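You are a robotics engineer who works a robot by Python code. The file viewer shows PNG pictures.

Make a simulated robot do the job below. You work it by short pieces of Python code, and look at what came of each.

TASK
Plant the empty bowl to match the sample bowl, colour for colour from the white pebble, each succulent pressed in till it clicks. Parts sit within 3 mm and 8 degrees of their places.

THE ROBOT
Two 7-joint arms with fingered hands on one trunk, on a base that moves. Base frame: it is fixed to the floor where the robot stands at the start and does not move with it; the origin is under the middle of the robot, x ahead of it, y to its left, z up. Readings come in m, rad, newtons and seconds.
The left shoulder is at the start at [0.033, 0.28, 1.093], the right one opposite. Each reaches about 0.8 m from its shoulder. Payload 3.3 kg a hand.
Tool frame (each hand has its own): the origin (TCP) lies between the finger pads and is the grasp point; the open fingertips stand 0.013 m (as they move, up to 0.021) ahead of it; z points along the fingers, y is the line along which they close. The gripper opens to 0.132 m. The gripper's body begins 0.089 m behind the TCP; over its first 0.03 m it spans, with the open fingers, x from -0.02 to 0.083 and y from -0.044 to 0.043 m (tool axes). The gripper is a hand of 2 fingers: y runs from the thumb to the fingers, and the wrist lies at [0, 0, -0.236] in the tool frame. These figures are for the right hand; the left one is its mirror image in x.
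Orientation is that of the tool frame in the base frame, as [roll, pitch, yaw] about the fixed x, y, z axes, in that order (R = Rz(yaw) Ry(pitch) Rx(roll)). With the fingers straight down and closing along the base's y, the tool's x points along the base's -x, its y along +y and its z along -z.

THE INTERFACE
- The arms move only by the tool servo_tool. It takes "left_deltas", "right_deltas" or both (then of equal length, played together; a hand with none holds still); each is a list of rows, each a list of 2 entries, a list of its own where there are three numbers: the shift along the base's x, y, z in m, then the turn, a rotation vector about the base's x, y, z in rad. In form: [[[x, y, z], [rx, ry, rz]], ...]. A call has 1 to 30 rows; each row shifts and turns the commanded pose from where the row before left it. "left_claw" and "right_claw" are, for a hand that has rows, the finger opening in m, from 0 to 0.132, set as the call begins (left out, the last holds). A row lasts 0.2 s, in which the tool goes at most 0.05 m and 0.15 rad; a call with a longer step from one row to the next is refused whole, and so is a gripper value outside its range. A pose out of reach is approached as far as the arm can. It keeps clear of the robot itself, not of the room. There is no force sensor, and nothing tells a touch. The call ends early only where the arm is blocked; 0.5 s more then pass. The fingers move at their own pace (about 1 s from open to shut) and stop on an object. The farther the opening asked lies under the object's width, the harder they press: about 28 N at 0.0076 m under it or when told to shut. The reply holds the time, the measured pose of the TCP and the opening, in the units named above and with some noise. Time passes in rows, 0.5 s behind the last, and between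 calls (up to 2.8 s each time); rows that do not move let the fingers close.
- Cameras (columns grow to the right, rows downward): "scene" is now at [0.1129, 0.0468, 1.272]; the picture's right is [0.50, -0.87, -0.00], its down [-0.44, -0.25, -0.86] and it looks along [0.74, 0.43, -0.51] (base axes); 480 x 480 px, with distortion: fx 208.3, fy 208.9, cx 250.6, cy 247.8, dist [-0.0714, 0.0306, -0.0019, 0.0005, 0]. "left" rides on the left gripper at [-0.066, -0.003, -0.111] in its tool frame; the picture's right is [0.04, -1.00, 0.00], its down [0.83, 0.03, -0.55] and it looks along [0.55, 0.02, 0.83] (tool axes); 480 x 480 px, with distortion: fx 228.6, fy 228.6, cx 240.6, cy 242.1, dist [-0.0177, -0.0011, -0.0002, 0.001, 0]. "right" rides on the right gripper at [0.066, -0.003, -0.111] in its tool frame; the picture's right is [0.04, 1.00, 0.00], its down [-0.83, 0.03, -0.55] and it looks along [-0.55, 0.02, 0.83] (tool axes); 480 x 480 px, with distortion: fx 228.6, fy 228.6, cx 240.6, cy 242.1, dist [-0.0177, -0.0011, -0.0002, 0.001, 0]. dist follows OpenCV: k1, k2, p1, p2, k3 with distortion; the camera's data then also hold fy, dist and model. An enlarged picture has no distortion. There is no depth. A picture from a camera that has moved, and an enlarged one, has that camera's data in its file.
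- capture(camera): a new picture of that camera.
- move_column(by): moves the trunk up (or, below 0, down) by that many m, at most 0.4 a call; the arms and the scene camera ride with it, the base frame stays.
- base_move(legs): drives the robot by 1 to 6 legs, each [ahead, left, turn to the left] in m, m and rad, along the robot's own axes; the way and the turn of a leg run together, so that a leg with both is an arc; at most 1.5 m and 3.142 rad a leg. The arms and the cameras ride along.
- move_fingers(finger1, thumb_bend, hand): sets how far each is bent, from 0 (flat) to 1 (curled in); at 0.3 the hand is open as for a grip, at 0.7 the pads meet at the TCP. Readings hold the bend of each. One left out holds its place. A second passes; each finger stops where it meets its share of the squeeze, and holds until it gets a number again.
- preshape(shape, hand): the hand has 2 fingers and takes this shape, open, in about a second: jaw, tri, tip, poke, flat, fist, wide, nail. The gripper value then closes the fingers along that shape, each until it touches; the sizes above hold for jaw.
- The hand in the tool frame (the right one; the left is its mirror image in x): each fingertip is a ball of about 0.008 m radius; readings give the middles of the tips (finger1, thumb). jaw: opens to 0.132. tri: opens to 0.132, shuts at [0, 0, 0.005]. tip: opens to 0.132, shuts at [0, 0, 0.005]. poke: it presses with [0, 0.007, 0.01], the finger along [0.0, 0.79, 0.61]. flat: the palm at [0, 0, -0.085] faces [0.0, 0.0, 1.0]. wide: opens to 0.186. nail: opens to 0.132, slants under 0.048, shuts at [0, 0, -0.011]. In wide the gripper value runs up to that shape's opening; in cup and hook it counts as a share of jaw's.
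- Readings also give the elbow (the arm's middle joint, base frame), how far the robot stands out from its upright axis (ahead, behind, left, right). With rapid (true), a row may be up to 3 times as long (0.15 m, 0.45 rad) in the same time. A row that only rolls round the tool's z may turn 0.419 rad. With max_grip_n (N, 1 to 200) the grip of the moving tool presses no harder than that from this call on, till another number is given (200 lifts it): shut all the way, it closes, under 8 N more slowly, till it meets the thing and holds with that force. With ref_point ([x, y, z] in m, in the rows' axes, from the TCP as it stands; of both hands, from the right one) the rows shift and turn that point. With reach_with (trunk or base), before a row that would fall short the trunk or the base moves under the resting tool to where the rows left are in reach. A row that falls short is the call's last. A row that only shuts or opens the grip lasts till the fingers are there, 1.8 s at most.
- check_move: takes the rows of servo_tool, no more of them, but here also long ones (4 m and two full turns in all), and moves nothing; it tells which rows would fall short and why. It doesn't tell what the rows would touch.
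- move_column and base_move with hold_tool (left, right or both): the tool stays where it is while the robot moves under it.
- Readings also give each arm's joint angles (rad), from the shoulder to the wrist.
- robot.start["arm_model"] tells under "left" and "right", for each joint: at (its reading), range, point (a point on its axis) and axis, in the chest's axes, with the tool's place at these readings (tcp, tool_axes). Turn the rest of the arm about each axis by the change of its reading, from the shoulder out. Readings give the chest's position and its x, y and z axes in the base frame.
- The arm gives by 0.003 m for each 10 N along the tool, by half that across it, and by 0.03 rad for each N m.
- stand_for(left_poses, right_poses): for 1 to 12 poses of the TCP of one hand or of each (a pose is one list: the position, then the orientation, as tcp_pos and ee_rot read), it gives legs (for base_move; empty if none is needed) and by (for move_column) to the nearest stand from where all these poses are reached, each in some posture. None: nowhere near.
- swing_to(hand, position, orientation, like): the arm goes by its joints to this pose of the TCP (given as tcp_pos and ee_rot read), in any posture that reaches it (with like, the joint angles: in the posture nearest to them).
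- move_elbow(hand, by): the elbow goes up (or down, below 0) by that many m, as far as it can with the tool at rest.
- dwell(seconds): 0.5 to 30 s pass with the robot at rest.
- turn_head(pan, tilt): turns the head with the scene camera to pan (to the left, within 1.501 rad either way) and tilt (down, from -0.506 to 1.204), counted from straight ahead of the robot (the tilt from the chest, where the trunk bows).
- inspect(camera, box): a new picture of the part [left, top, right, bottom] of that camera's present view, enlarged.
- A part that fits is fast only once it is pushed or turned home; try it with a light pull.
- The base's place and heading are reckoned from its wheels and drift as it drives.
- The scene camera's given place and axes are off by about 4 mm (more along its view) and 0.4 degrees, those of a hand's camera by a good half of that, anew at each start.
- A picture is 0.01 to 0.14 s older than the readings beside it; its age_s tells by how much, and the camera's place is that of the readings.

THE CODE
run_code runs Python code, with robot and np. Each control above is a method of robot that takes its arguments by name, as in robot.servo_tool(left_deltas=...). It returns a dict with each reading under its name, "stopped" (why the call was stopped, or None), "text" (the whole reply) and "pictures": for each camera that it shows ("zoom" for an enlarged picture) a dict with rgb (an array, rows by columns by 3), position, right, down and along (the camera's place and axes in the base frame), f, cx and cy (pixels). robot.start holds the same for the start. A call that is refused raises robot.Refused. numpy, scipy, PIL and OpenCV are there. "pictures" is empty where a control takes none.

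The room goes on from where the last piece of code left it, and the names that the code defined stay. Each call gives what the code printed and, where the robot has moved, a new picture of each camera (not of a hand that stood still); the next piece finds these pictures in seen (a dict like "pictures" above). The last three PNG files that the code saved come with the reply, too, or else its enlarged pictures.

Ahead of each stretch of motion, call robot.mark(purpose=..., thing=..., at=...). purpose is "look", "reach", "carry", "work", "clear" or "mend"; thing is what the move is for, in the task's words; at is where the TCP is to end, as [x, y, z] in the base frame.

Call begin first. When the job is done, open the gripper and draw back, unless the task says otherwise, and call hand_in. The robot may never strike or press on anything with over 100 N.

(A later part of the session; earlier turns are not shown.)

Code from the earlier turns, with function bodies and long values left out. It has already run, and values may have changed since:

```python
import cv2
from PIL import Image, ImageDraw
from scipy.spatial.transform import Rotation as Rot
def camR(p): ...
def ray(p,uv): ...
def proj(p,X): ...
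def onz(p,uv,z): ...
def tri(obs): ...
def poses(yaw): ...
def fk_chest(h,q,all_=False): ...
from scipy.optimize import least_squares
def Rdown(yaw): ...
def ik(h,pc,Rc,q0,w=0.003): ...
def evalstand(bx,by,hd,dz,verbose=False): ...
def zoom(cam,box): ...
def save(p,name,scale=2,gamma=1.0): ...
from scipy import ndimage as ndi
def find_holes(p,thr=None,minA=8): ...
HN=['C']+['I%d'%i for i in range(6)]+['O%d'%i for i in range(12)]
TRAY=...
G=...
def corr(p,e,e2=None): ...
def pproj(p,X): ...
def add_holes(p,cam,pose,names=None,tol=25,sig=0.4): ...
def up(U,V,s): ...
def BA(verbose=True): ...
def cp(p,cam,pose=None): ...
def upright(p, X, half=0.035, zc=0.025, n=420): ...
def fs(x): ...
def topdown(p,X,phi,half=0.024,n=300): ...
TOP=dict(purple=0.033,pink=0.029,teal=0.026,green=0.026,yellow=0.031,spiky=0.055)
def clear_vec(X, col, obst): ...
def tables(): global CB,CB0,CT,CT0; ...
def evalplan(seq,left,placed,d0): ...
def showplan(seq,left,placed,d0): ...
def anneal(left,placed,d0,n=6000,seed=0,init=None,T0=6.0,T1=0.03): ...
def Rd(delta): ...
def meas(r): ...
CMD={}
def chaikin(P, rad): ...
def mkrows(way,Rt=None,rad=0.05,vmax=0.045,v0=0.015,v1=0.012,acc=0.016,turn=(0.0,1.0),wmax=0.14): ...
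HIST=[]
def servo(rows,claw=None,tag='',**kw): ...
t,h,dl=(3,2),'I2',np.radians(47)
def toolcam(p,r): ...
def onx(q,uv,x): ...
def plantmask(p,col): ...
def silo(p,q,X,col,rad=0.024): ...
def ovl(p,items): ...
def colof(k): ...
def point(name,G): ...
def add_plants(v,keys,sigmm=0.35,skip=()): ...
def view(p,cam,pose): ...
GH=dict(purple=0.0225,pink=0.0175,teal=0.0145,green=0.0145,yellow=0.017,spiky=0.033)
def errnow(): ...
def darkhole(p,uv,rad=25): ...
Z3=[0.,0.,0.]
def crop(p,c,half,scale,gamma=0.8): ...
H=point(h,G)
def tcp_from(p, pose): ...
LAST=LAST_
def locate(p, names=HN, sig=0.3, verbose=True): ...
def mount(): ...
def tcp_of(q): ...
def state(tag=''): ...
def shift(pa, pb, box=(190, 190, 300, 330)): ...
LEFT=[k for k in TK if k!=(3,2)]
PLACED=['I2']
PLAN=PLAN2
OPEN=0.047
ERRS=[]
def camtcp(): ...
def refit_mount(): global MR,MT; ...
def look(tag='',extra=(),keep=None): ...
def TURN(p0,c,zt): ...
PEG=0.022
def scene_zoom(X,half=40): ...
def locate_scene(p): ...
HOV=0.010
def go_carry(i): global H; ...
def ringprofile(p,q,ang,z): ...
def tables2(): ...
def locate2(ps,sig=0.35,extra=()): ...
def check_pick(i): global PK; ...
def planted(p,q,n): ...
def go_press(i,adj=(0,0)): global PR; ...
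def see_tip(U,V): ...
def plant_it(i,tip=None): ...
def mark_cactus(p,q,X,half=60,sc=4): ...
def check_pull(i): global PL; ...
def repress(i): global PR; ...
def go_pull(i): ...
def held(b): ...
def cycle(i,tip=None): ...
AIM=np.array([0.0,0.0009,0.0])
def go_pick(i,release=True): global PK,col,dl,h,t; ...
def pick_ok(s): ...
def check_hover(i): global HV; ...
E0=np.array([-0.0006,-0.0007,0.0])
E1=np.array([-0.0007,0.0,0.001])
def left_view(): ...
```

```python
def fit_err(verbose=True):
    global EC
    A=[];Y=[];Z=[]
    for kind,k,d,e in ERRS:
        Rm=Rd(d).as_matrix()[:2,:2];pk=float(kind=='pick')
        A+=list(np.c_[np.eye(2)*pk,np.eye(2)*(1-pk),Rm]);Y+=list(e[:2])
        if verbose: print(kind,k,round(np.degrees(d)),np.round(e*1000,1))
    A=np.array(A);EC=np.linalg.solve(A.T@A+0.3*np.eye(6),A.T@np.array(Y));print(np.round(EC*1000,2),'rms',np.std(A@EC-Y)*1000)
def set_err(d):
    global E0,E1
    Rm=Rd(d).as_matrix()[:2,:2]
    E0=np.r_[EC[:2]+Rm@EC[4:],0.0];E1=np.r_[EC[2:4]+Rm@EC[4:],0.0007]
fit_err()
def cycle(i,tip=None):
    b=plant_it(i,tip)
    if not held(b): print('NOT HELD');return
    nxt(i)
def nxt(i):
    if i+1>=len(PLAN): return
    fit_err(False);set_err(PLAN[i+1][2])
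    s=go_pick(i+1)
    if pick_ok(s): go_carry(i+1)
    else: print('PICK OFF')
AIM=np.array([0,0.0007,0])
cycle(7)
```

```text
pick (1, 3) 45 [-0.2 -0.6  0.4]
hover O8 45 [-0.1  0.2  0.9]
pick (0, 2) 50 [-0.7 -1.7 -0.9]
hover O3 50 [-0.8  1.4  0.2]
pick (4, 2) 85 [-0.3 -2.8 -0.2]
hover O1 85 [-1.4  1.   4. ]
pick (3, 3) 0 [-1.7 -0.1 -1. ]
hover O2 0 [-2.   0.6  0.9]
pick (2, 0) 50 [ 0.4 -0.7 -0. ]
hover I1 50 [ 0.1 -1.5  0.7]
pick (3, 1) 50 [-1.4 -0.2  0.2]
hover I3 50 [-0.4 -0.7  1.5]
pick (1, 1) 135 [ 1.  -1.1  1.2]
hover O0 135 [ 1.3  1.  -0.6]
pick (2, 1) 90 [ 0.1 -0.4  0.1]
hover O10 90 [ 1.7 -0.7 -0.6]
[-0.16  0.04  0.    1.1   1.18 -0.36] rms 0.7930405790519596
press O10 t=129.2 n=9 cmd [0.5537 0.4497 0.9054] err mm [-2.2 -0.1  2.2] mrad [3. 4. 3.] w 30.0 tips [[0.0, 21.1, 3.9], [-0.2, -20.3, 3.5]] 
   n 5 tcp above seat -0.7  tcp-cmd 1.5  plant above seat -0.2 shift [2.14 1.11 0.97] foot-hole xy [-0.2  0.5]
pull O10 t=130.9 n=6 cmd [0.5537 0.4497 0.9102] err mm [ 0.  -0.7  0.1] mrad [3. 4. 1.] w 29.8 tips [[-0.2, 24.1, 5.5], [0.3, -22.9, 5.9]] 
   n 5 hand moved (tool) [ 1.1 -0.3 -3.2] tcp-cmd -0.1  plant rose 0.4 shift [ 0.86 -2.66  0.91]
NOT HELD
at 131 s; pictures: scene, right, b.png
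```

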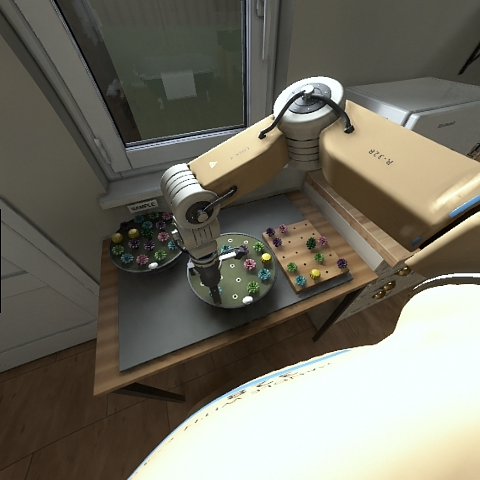

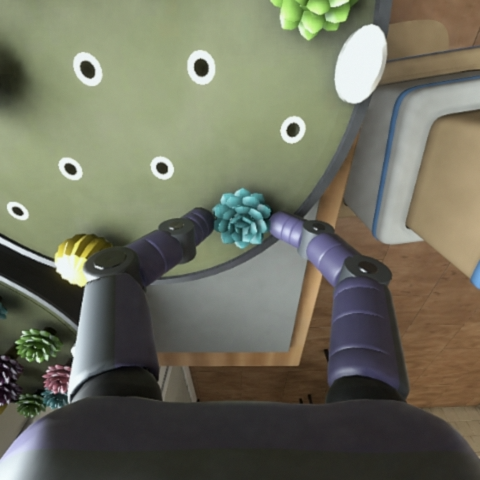

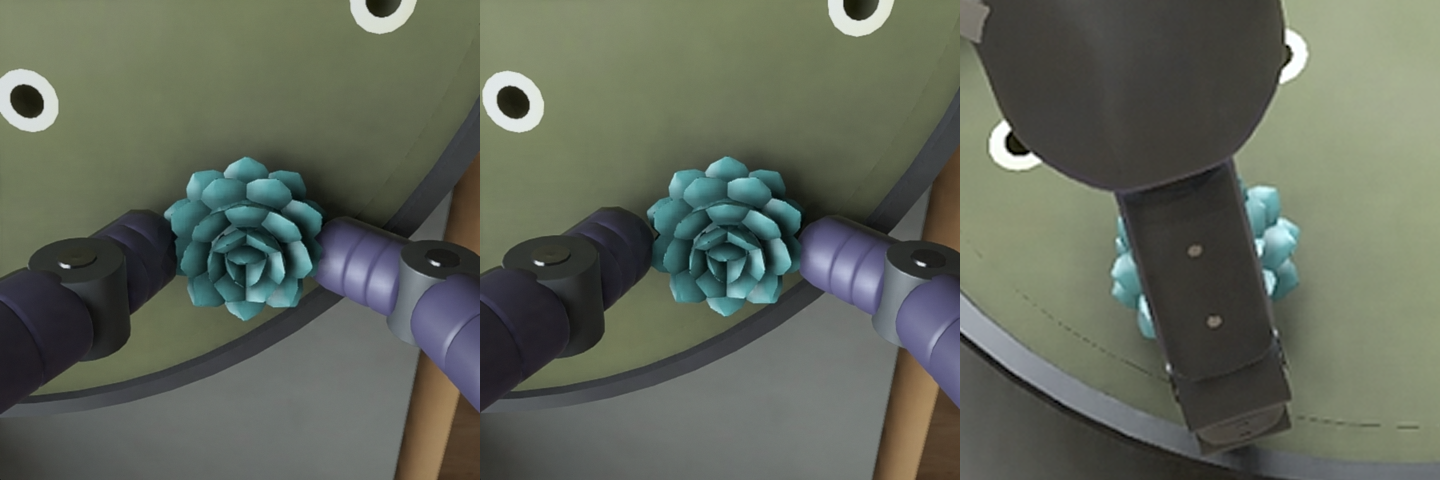

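```python
def simfit(pa,pb,c=(243,238),rad=55):
    g=lambda p:(lambda l:l-cv2.GaussianBlur(l,(0,0),5))(np.log(cv2.GaussianBlur(cv2.cvtColor(p['rgb'],cv2.COLOR_RGB2GRAY).astype(np.float32),(0,0),1.0)+12))
    a,b=g(pa),g(pb);yy,xx=np.mgrid[:480,:480];m=np.hypot(xx-c[0],yy-c[1])<rad;x=xx[m]-c[0];y=yy[m]-c[1];av=a[m]
    s0=shift(pa,pb,(200,215,290,305))
    def f(v):
        u=c[0]+v[0]+(1+v[2])*x-v[3]*y;w=c[1]+v[1]+(1+v[2])*y+v[3]*x
        return ndi.map_coordinates(b,[w,u],order=1)-av
    return least_squares(f,[s0[0],s0[1],0,0],x_scale=[1,1,.02,.02],loss='soft_l1',f_scale=0.1,diff_step=None).x
v=simfit(PR['z'],PL['z'],(245,245),60);print(v,'distance change mm',-v[2]*128,'expected if fast',3.2*0.83+1.1*0.55)
left_view()
Lc=robot.capture(camera='left')['pictures']['left'];uv=proj(Lc,H+[0,0,0.02])[0]
p=zoom('left',[375,20,480,125]);q=cp(p,'left');hs_=find_holes(p);d=[]
for n in HN:
    u=pproj(q,point(n,G))[0];k=np.linalg.norm(hs_[:,:2]-u,axis=1)
    if n not in PLACED+[h] and k.min()<12: d.append(hs_[k.argmin(),:2]-u)
q['cx']+=np.mean(d,0)[0];q['cy']+=np.mean(d,0)[1]
X=point(('P',h),G);s_=silo(p,q,X,'teal',0.021);print(len(d),(onz(q,s_[0],X[2])-X)*1000,s_[1]);save(ovl(p,[(s_[0],s_[2])]),'c.png',1.5)
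```

```text
[ 0.9088 -2.6794 -0.0235  0.0012] distance change mm 3.0115239045867517 expected if fast 3.261
[422.2494  76.9462]
holes 1 [[-2.8, 3.7]]
1 [0.325  0.6671 0.    ] 0.01666085121457018
at 131 s; pictures: c.png
```

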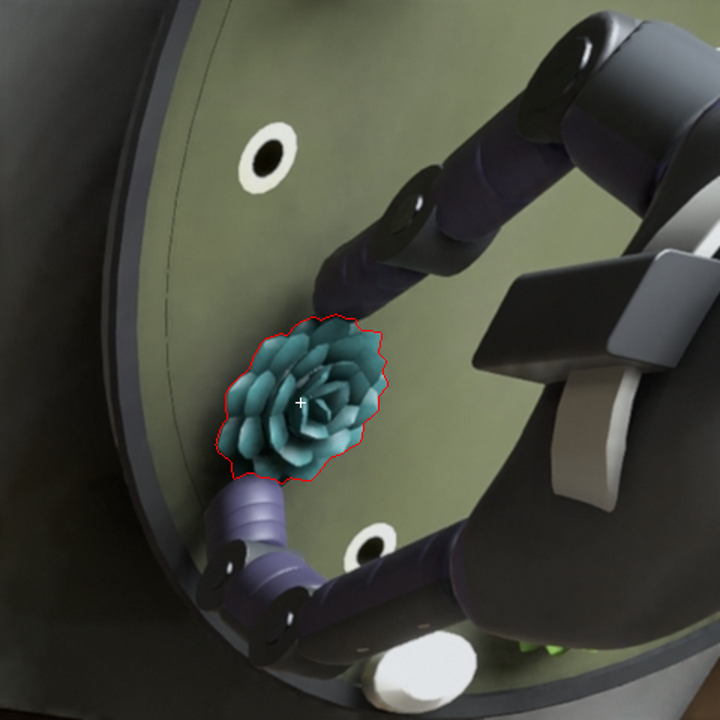

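```python
def held(b):
    if b is None: return False
    v=simfit(PR['z'],PL['z'],(245,245),58);rec=-v[2]*128;print('   plant receded %.1f mm'%rec)
    return b['rose']<0.0011 and rec>1.3
nxt(7)
```

```text
[-0.16  0.04  0.    1.1   1.18 -0.36] rms 0.7930405790519596
open t=131.8 n=1 cmd [0.5537 0.4497 0.9102] err mm [-0.1 -0.4  1. ] mrad [1. 4. 1.] w 46.1 tips [[0.6, 31.0, 5.5], [0.0, -32.2, 4.7]] 
reach (2, 3) pink t=135.7 n=15 cmd [0.645  0.0412 0.8577] err mm [-1.6  0.7  2.1] mrad [ 5.  2. -2.] w 46.2 tips [[0.8, 32.2, 5.6], [0.0, -32.2, 4.7]] 
   n 5 tcp-target [-0.   1.2  2.4] tcp-cmd [-0.8  0.1  2.4] head in tool [ 1.6 -0.1  7.4] own outline off [-0.6 -0.7] r 16.2 tilt mrad [ 3.  0. -5.] q [1.641, 1.056, -2.131, 1.356, -1.073, 0.134, -0.782]
carry O11 t=140.8 n=16 cmd [0.5302 0.4031 0.945 ] err mm [-0.8  1.   0.9] mrad [ 3.  2. -2.] w 28.4 tips [[0.2, 20.8, 4.8], [0.6, -21.5, 4.2]] 
   n 3 shift px [2.5  2.98 0.72] peg in tool [ 1.3  0.4 41.4] tips mid y -0.3 peg end-hole [ 0.2  0.4 16.4] tcp-cmd [-0.2 -0.   1.6]
at 141 s; pictures: scene, right, a.png
```

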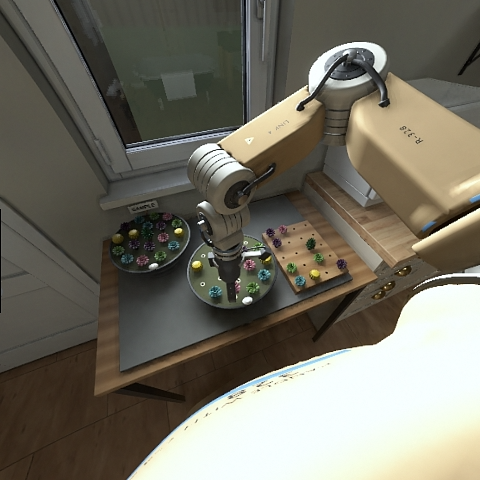

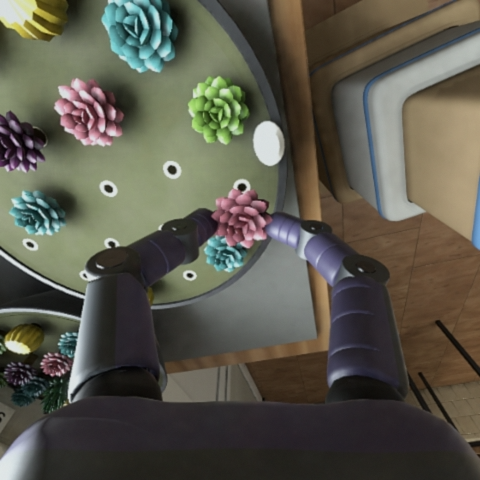

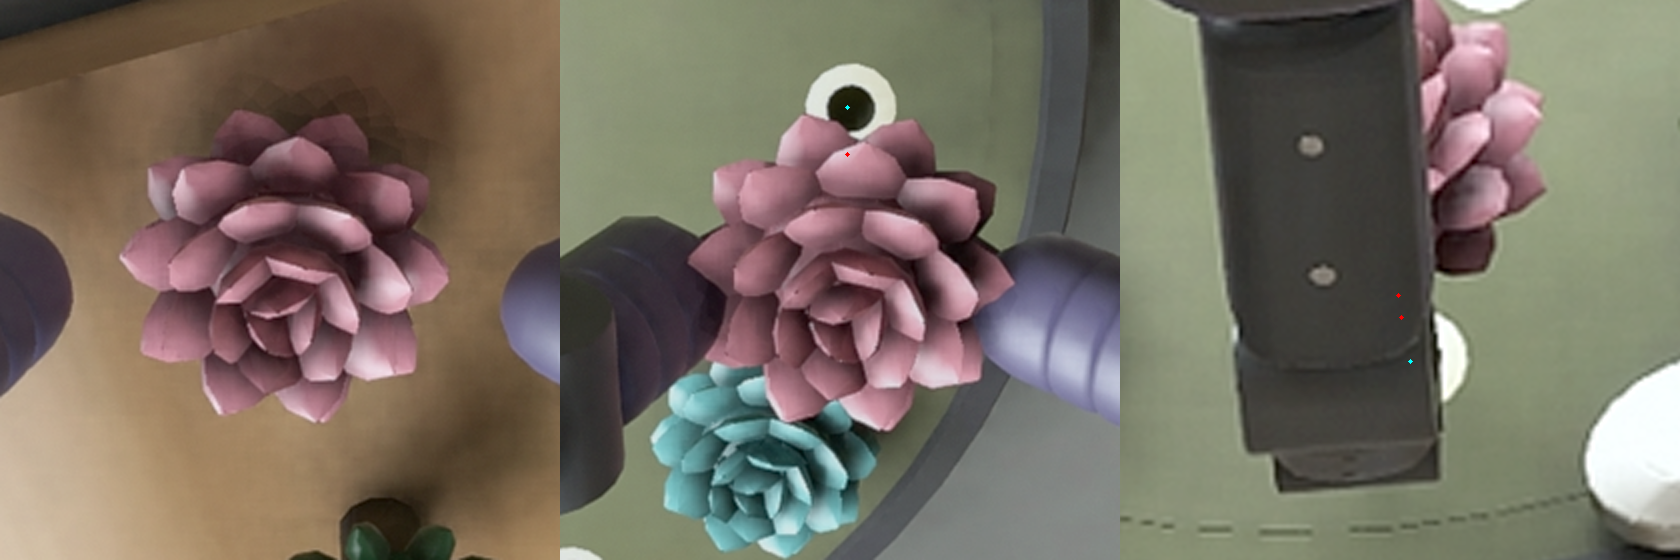

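```python
cycle(8)
```

```text
press O11 t=142.9 n=9 cmd [0.5302 0.4026 0.9102] err mm [-0.8 -0.3  1.5] mrad [ 3.  4. -1.] w 29.0 tips [[-0.4, 22.9, 4.9], [0.3, -20.2, 2.7]] 
   n 4 tcp above seat -1.0  tcp-cmd 1.2  plant above seat -0.2 shift [4.45 1.71 0.94] foot-hole xy [0.6 0.1]
pull O11 t=144.4 n=6 cmd [0.5302 0.4026 0.9147] err mm [-0.4  0.6 -0. ] mrad [ 4.  2. -3.] w 29.5 tips [[0.2, 23.2, 6.5], [-0.3, -21.4, 5.1]] 
   n 4 hand moved (tool) [ 0.3 -0.3 -3.8] tcp-cmd 0.5  plant rose 0.1 shift [ 1.63 -7.83  0.91]
   plant receded 3.2 mm
[-0.25  0.13 -0.04  1.05  1.11 -0.35] rms 0.7860642650872266
open t=145.4 n=1 cmd [0.5302 0.4026 0.9147] err mm [ 0.1 -0.2  1.6] mrad [ 4.  2. -3.] w 47.0 tips [[0.3, 32.3, 5.9], [0.3, -31.5, 5.1]] 
reach (1, 0) green t=148.6 n=11 cmd [0.5856 0.1946 0.8552] err mm [-0.   0.5 -0.7] mrad [ 2. -0.  3.] w 47.0 tips [[0.3, 32.3, 5.9], [0.3, -31.5, 5.1]] 
   n 1 tcp-target [ 1.1  0.3 -0.1] tcp-cmd [-0.2  0.  -0.1] head in tool [1.4 0.4 4.9] own outline off [-0.5 -0.3] r 16.6 tilt mrad [-0. -1.  3.] q [1.649, 0.864, -2.128, 1.854, -1.07, -0.098, 0.538]
carry O9 t=153.3 n=14 cmd [0.6007 0.4762 0.94  ] err mm [1.8 0.8 0.3] mrad [ 1. -0.  5.] w 28.5 tips [[0.2, 21.0, 4.7], [-0.8, -22.7, 3.6]] 
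   n 4 shift px [ 0.28 -1.88  0.8 ] peg in tool [ 1.6  0.5 36.4] tips mid y -0.8 peg end-hole [ 0.8  0.4 15.4] tcp-cmd [0.1 0.9 0.6]
at 153 s; pictures: scene, right, b.png, a.png
```

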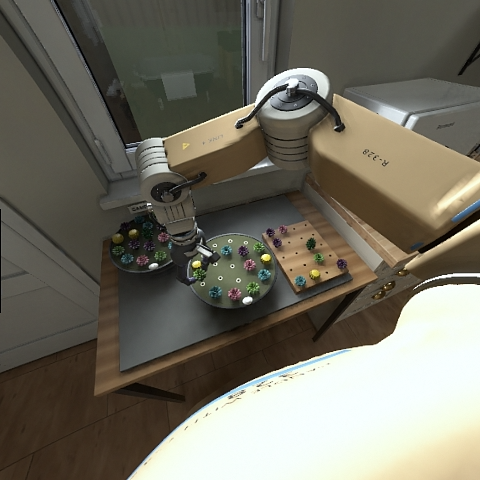

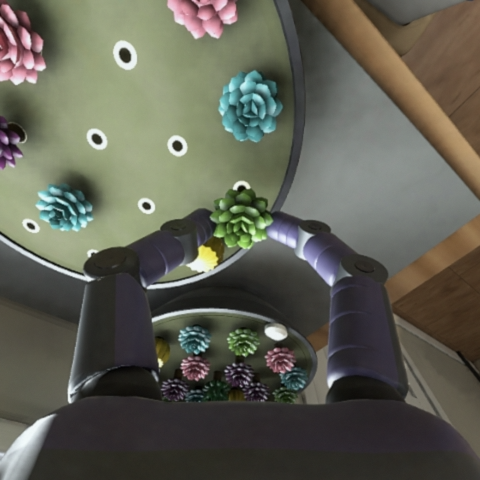

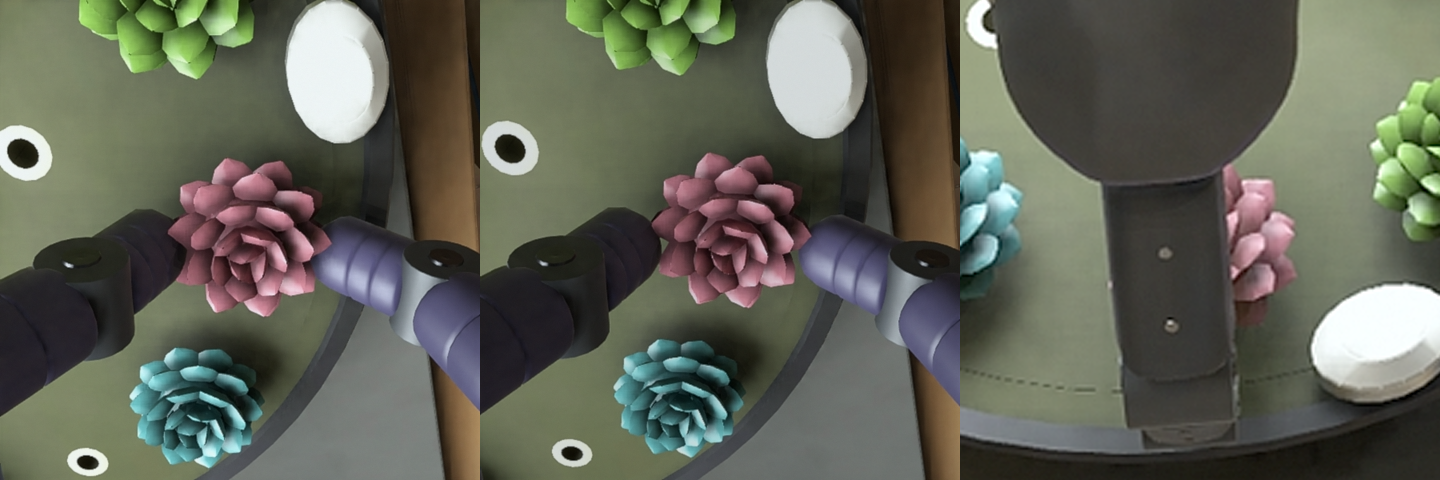

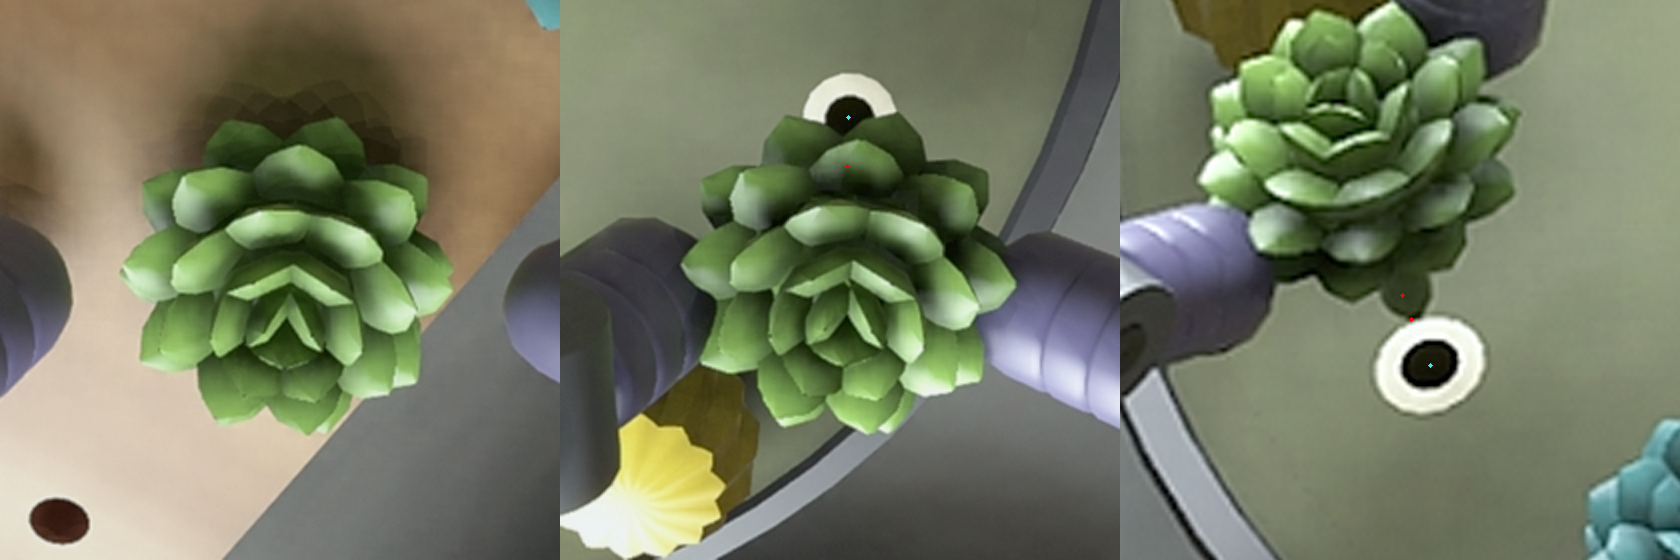

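```python
def path_clear(rows,holding=None,skip=()):
    p=CMD['p'].copy();Rm=CMD['R'];P=[p.copy()];RR=[Rm]
    for d,w in rows:
        for k in range(4):
            p=p+np.array(d)/4;Rm=Rot.from_rotvec(np.array(w)/4)*Rm;P.append(p.copy());RR.append(Rm)
    P=np.array(P+[P[-1]]*4);RR+= [RR[-1]]*4
    Ps=P.copy()
    for k in range(1,len(P)): Ps[k]=Ps[k-1]+(P[k]-Ps[k-1])*0.35    # lagging copy
    y0=0.0225 if holding else 0.0315;dy=y0-0.0315
    sph=[(0,sg*y,z,r) for sg in(1,-1) for y,z,r in [(y0,0.005,0.009),(0.0375+dy*.9,-0.005,0.0105),(0.0435+dy*.8,-0.015,0.0115),(0.0485+dy*.6,-0.031,0.012),(0.053+dy*.5,-0.047,0.0125)]]
    if holding: sph+=[(0,0,0.005,0.0175),(0,0,0.005+GH[holding],0.006),(0,0,0.005+GH[holding]+0.019,0.003)]
    sph=np.array(sph)
    obst=[(k,point(k,G),0.0175,TOP[colof(k)]) for k in LEFT+PLACED if k not in skip]
    worst=(1,None)
    for PP in (P,Ps):
        for pp,Rm in zip(PP,RR):
            C=pp+Rm.apply(sph[:,:3])
            for k,X,R,top in obst:
                dh=np.linalg.norm(C[:,:2]-X[:2],axis=1)-R;dz=C[:,2]-X[2]-top
                c=(np.where((dh>0)&(dz>0),np.hypot(dh,dz),np.maximum(dh,dz))-sph[:,3]).min()
                if c<worst[0]: worst=(c,k,np.round(pp,3))
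            dh=np.linalg.norm(C[:,:2]-point('C',G)[:2],axis=1)-0.135;dz=C[:,2]-G['bz']-0.002
            c=np.where((dh>0)&(dz>0),np.hypot(dh,dz),np.maximum(dh,dz))-sph[:,3]
            if c.min()<worst[0] and np.linalg.norm(pp[:2]-point('C',G)[:2])>0.115: worst=(c.min(),'bowl',np.round(pp,3))
    return worst
def guard(rows,holding=None,skip=()):
    w=path_clear(rows,holding,skip);print('   path clearance %.1f mm'%(w[0]*1000),w[1:])
    ck=robot.check_move(right_deltas=rows)['text']
    if 'every row is in reach' not in ck: print(ck);raise RuntimeError('reach')
    if w[0]<0.003: raise RuntimeError('clearance')
def go_pick(i,release=True):
    global t,h,dl,col,PK
    p0=CMD['p'].copy();zt=0.985 if 'C' in PLACED+[h] else 0.965;hprev=h
    if release:
        robot.mark(purpose='clear',thing=col+' succulent',at=[float(v) for v in meas(LAST)[0]])
        servo([[Z3,Z3]],claw=OPEN,tag='open');PLACED.append(h)
    t_,h_,dl_=PLAN[i];c_=TRAY[t_];X=point(t_,G);tgt=X+[0,0,GH[c_]+0.005]-Rd(dl_).apply(AIM)
    eR=Rot.from_rotvec([0.001,0.0,0.001]);c=tgt-E0
    rows=mkrows([[p0[0],p0[1],zt+0.005],[c[0],c[1],zt-0.005],c],eR.inv()*Rd(dl_),rad=[(0.030,0.06),(0.07,0.045)],v0=0.014,v1=0.007,acc=0.013,turn=TURN(p0,c,zt))
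    guard(rows)
    t,h,dl,col=t_,h_,dl_,c_
    robot.mark(purpose='reach',thing=col+' succulent',at=[float(v) for v in tgt])
    r=servo(rows,tag='reach %s %s'%(t,col))
    return check_pick(i)
def go_carry(i):
    global H
    H=point(h,G);z0=PK['in_tool'][2]+GH[col]
    pegtool=np.array([PK['in_tool'][0],0.5*(PK['in_tool'][1]+0.0006),0])
    tgt=H+[0,0,z0+PEG+HOV]-PK['tR'].apply(pegtool);c=tgt-E1;p0=CMD['p']
    zt=G['bz']+(TOP['spiky'] if 'C' in PLACED else TOP['purple'])+0.012+z0+PEG
    rows=[[Z3,Z3]]+mkrows([[p0[0],p0[1],zt+0.002],[c[0],c[1],zt+0.002],c],None,rad=[(0.06,0.06),(0.035,0.025)],v0=0.010,v1=0.008,acc=0.014)
    guard(rows,col,skip=[t])
    robot.mark(purpose='carry',thing=col+' succulent',at=[float(v) for v in H+[0,0,z0]])
    r=servo(rows,claw=0.0,max_grip_n=20,tag='carry %s'%h);LEFT.remove(t)
    return check_hover(i)
AIM=np.array([-0.0006,0.0007,0])
cycle(9,(1415,319))
```

```text
peg corrected by [-0.1 -0.4 -0. ] peg end-hole [ 0.7 -0.  15.3]
press O9 t=155.3 n=9 cmd [0.6003 0.4765 0.9052] err mm [-0.1  1.5  0.6] mrad [ 1. -1.  5.] w 29.1 tips [[0.2, 21.0, 4.7], [-0.5, -21.1, 4.3]] 
   n 5 tcp above seat -1.2  tcp-cmd 1.0  plant above seat -0.7 shift [2.34 1.18 0.97] foot-hole xy [ 0.7 -0. ]
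pull O9 t=157.0 n=6 cmd [0.6003 0.4765 0.9095] err mm [0.1 0.2 0.7] mrad [-1. -3.  2.] w 28.2 tips [[-0.5, 24.0, 6.5], [-0.4, -23.0, 5.0]] 
   n 4 hand moved (tool) [ 0.5 -0.6 -3.2] tcp-cmd -0.1  plant rose -0.4 shift [ 2.39 -6.96  0.93]
   plant receded 3.0 mm
[-0.12  0.12  0.11  1.03  1.05 -0.22] rms 0.781232180222321
open t=158.0 n=1 cmd [0.6003 0.4765 0.9095] err mm [ 0.6 -0.2  1.3] mrad [-1. -3.  2.] w 47.0 tips [[0.6, 31.0, 5.4], [-0.6, -32.1, 5.0]] 
   path clearance 4.2 mm ('O9', array([0.6  , 0.476, 0.921]))
reach (3, 0) purple t=161.6 n=13 cmd [0.6927 0.1978 0.8627] err mm [-0.4  1.4  0.4] mrad [-3. -2.  2.] w 47.4 tips [[0.6, 31.0, 5.4], [-0.6, -32.1, 5.0]] 
   n 1 tcp-target [ 0.6 -0.1 -0.7] tcp-cmd [ 0.2  0.6 -0.7] head in tool [ 0.5 -0.6  4.3] own outline off [-0.1 -0.9] r 15.7 tilt mrad [-2. -3.  3.] q [1.623, 0.625, -2.119, 1.257, -1.075, 0.18, 1.127]
   path clearance 11.7 mm ('bowl', array([0.693, 0.198, 0.863]))
carry I0 t=166.1 n=12 cmd [0.5769 0.3757 0.9469] err mm [1.1 1.  0. ] mrad [ 4. -1.  2.] w 29.8 tips [[-0.2, 22.3, 4.1], [0.0, -21.2, 4.5]] 
   n 8 shift px [14.41  5.22  0.85] peg in tool [-0.   0.7 43.3] tips mid y 0.6 peg end-hole [ 2.4  1.3 14.4] tcp-cmd [ 0.6  1.7 -0.4]
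at 166 s; pictures: scene, right, b.png, a.png
```

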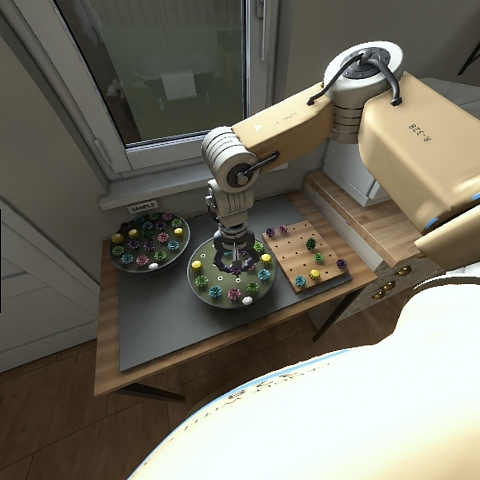

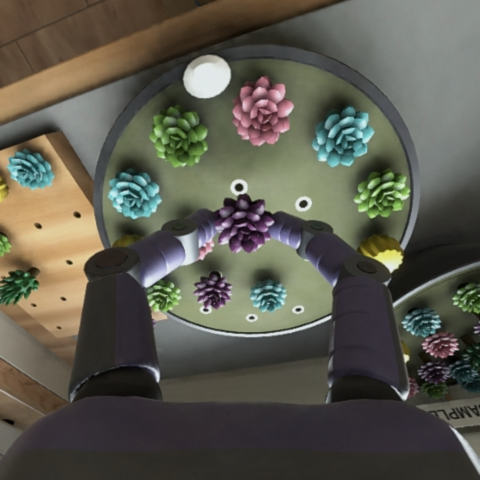

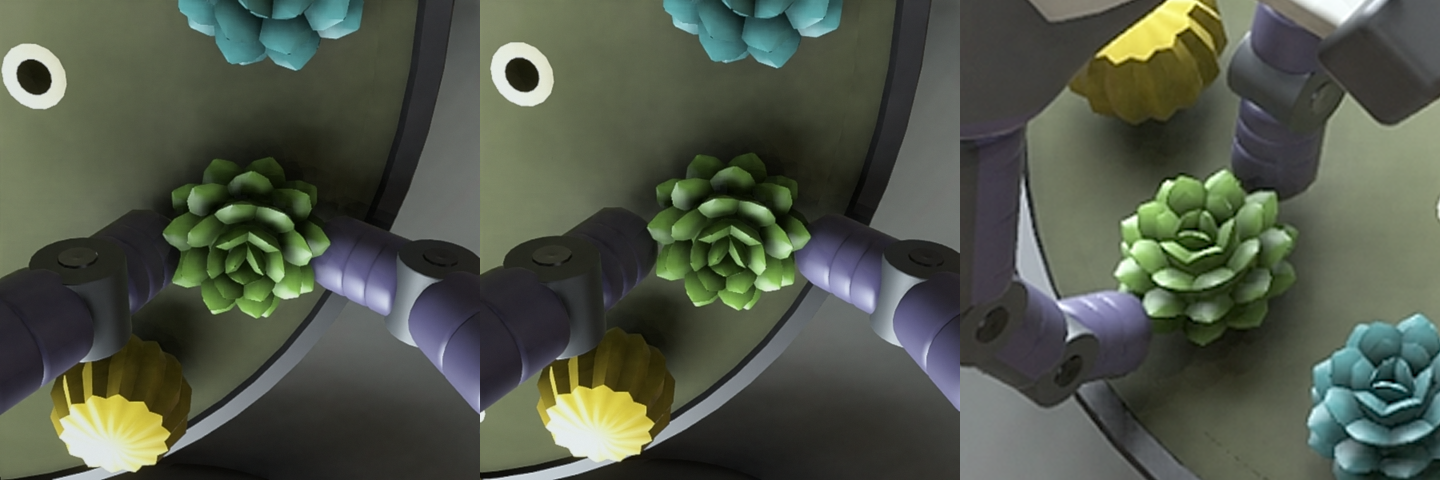

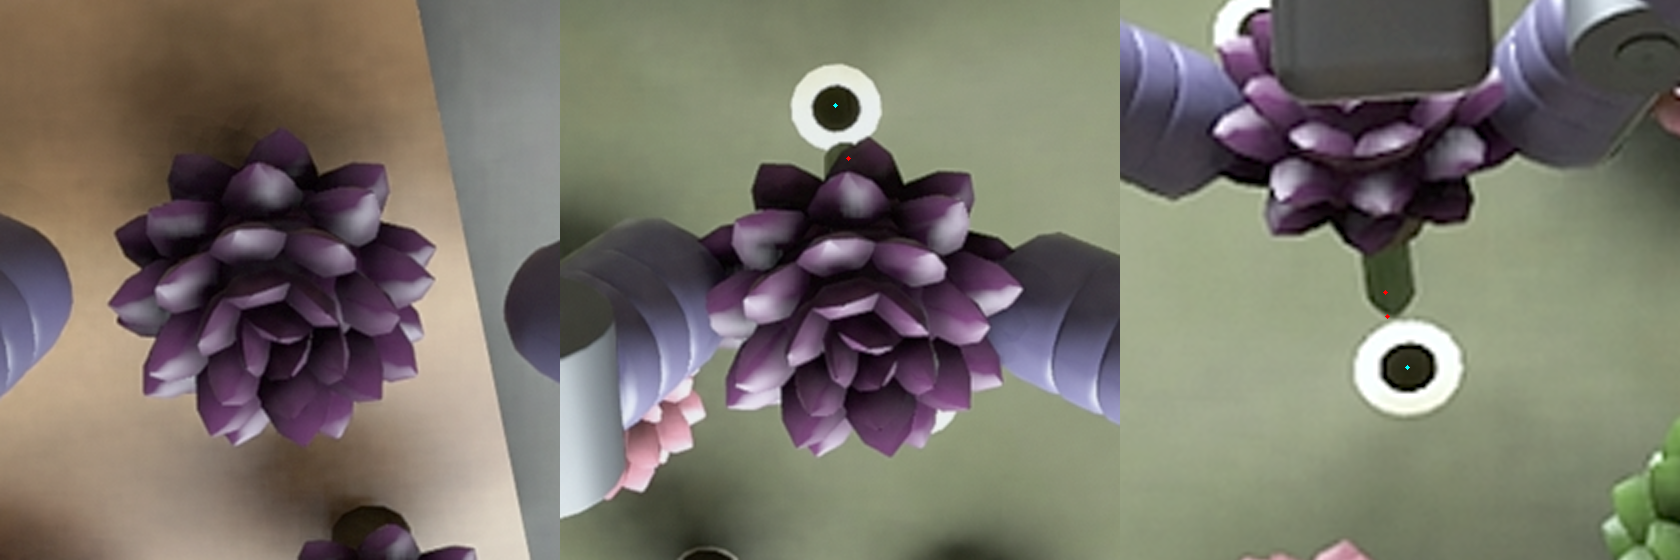

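```python
cycle(10,(1392,316))
```

```text
peg corrected by [-0.2 -0.5 -0. ] peg end-hole [ 2.2  0.9 14.4]
press I0 t=168.2 n=9 cmd [0.5751 0.3754 0.9121] err mm [ 0.5 -1.3  1.3] mrad [ 4. -1.  4.] w 31.5 tips [[0.2, 21.1, 4.2], [0.1, -22.2, 3.8]] 
   n 6 tcp above seat -0.3  tcp-cmd 1.9  plant above seat 0.4 shift [-5.43  1.78  0.95] foot-hole xy [-0.7 -0.2]
pull I0 t=169.7 n=6 cmd [0.5751 0.3754 0.9172] err mm [-0.2 -0.9 -0.6] mrad [ 4. -1.  2.] w 28.6 tips [[-0.6, 23.6, 6.5], [0.0, -22.6, 4.7]] 
   n 7 hand moved (tool) [-0.3 -0.6 -3.1] tcp-cmd -0.2  plant rose 0.6 shift [ 3.31 -7.44  0.9 ]
   plant receded 3.2 mm
[ 0.19 -0.04  0.43  0.89  0.98  0.12] rms 0.7956776905654014
open t=170.8 n=1 cmd [0.5751 0.3754 0.9172] err mm [-0.4  0.   0.5] mrad [ 4. -1.  2.] w 46.4 tips [[0.2, 32.0, 5.0], [-0.3, -32.4, 4.9]] 
   path clearance 3.3 mm ('I0', array([0.575, 0.375, 0.93 ]))
reach (1, 2) green t=174.1 n=12 cmd [0.5883 0.0894 0.8552] err mm [-0.1 -1.6  0.6] mrad [-4. -5.  1.] w 46.8 tips [[0.2, 32.0, 5.0], [-0.3, -32.4, 4.9]] 
   n 4 tcp-target [ 0.2 -1.1  1.2] tcp-cmd [ 0.1 -0.2  1.2] head in tool [0.2 0.9 6.2] own outline off [ 0.2 -0.2] r 16.5 tilt mrad [-1. -2.  3.] q [1.667, 1.141, -2.136, 1.752, -1.08, -0.058, 0.871]
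   path clearance 18.9 mm ((2, 2), array([0.588, 0.089, 0.892]))
carry O5 t=178.9 n=14 cmd [0.7282 0.3543 0.9413] err mm [-1.1  0.9  1.4] mrad [ 2. -2.  3.] w 27.9 tips [[-0.4, 23.2, 4.6], [-0.1, -20.3, 3.9]] 
   n 7 shift px [6.   2.08 0.8 ] peg in tool [-0.   1.9 37.7] tips mid y 1.4 peg end-hole [-0.3  1.5 15.8] tcp-cmd [-1.2  1.4  1. ]
at 179 s; pictures: scene, right, b.png, a.png
```

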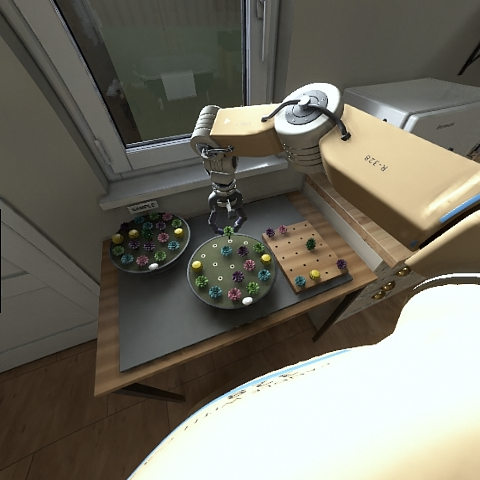

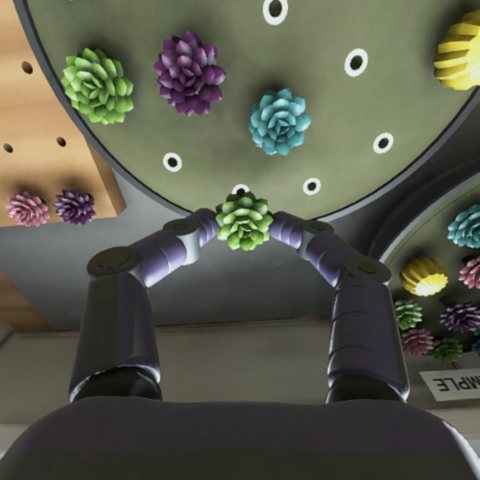

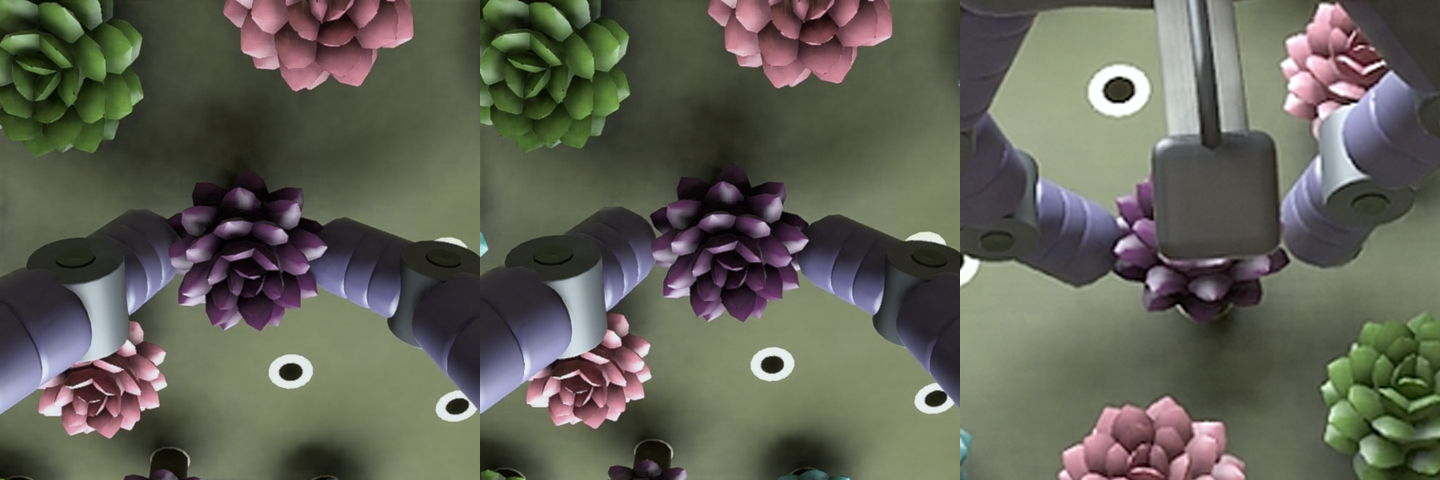

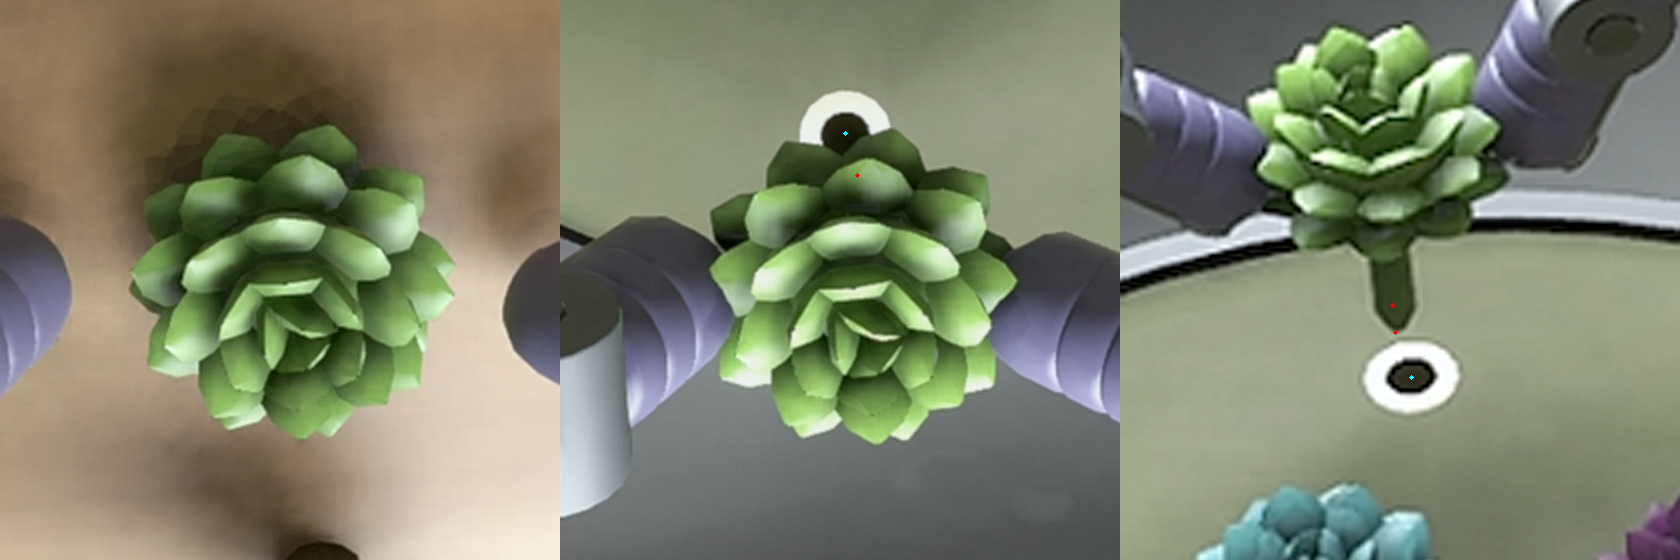

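```python
for x in HIST:
    if x['tag'].startswith(('reach (4, 2)','carry O5')):
        r=x['r'];print(x['tag'],r['chest position'],r['chest axes'],r['trunk travel left (down, up)'],r['right_joint angles'],r['right_elbow'])
def can(p,d):
    dp=np.array(p)-CMD['p'];rv=(Rd(d)*CMD['R'].inv()).as_rotvec()
    rows=[[[0,0,0.03],[float(a) for a in rv]],[[float(dp[0]),float(dp[1]),0],Z3],[[0,0,float(dp[2]-0.03)],Z3]]
    return robot.check_move(right_deltas=rows)['text'].split('\n')
for t_,h_,d_ in PLAN[11:]:
    c_=TRAY[t_]
    print(t_,h_,round(np.degrees(d_)),can(point(t_,G)+[0,0,GH[c_]+0.005],d_)[:-1],can(point(h_,G)+[0,0,GH[c_]-0.005],d_)[:-1])
```

```text
reach (4, 2) teal [0.1847, 0.4734, 1.2604] [[0.9806, 0.1954, -0.0152], [-0.1955, 0.9807, 0.0009], [0.0151, 0.0021, 0.9999]] [-0.545, 0.216] [1.487, 0.466, -2.382, 0.483, -0.993, 0.674, -1.026] [0.5404, 0.1442, 1.2132]
carry O5 [0.1855, 0.4737, 1.2645] [[0.9806, 0.1955, -0.0149], [-0.1955, 0.9807, 0.0], [0.0146, 0.003, 0.9999]] [-0.545, 0.216] [1.714, 0.106, -2.142, 0.812, -1.232, 0.471, 1.033] [0.5435, 0.2513, 1.2895]
(1, 2) O5 -5 ['every row is in reach'] ['every row is in reach']
(0, 0) O6 60 ['every row is in reach'] ['every row is in reach']
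(4, 0) I5 105 ['every row is in reach'] ['every row is in reach']
(0, 1) I4 135 ['every row is in reach'] ['every row is in reach']
(4, 1) O4 20 ['every row is in reach'] ['every row is in reach']
(2, 2) C 0 ['every row is in reach'] ['every row is in reach']
(0, 3) O7 -10 ['every row is in reach'] ['every row is in reach']
at 179 s; pictures: scene
```

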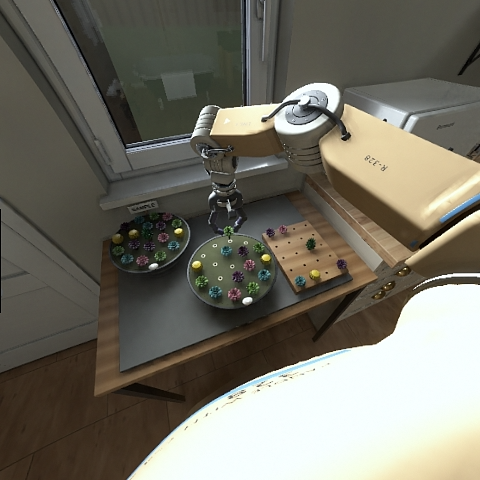

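```python
def guard(rows,holding=None,skip=()):
    w=path_clear(rows,holding,skip);print('   path clearance %.1f mm'%(w[0]*1000),w[1:])
    ck=robot.check_move(right_deltas=rows)['text']
    if 'every row is in reach' not in ck: print(ck);raise RuntimeError('reach')
    if w[0]<0.002: raise RuntimeError('clearance')
cycle(11,(1397,332))
```

```text
peg corrected by [-0.1 -0.2 -0. ] peg end-hole [-0.4  1.3 15.7]
press O5 t=181.0 n=9 cmd [0.7284 0.3533 0.9065] err mm [-0.3  1.1  2.3] mrad [ 2. -1.  1.] w 28.7 tips [[-0.8, 21.2, 4.1], [-0.1, -20.3, 3.9]] 
   n 4 tcp above seat -0.5  tcp-cmd 1.7  plant above seat -0.1 shift [-0.37  0.9   0.97] foot-hole xy [0.1 0. ]
pull O5 t=182.6 n=6 cmd [0.7284 0.3533 0.9115] err mm [-1.3 -0.5  0.8] mrad [ 2. -1.  1.] w 27.9 tips [[-0.1, 24.6, 5.9], [0.3, -22.1, 4.7]] 
   n 4 hand moved (tool) [ 0.  -0.7 -2.9] tcp-cmd -0.4  plant rose 0.0 shift [ 3.1  -6.82  0.96]
   plant receded 2.2 mm
[ 0.25 -0.09  0.37  0.9   0.97  0.13] rms 0.7787060143443177
open t=183.6 n=1 cmd [0.7284 0.3533 0.9115] err mm [-0.8  0.2  0.9] mrad [ 2. -2.  1.] w 47.6 tips [[-0.1, 32.5, 4.6], [0.3, -31.9, 3.9]] 
   path clearance 2.3 mm ('O5', array([0.728, 0.353, 0.911]))
reach (0, 0) teal t=187.4 n=14 cmd [0.5309 0.1924 0.8552] err mm [-1.6  0.2 -0. ] mrad [6. 1. 2.] w 47.5 tips [[-0.1, 32.5, 4.6], [0.3, -31.9, 3.9]] 
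   n 0 tcp-target [-0.1  0.4 -0.6] tcp-cmd [-0.8  0.4 -0.6] head in tool [0.6 0.1 4.4] own outline off [-0.8 -0. ] r 16.5 tilt mrad [4. 0. 1.] q [1.682, 0.934, -2.204, 2.101, -1.051, -0.218, 0.239]
   path clearance 13.4 mm ('I2', array([0.649, 0.323, 0.977]))
carry O6 t=192.2 n=14 cmd [0.7264 0.409  0.9395] err mm [ 0.7 -0.2 -0.5] mrad [3. 1. 3.] w 28.8 tips [[0.0, 22.1, 4.8], [0.1, -19.7, 4.1]] 
   n 4 shift px [ 8.5  -6.4   0.86] peg in tool [ 1.2  1.1 35.9] tips mid y 1.2 peg end-hole [ 0.3 -1.  15. ] tcp-cmd [ 1.2 -0.8  0.2]
at 192 s; pictures: scene, right, b.png, a.png
```

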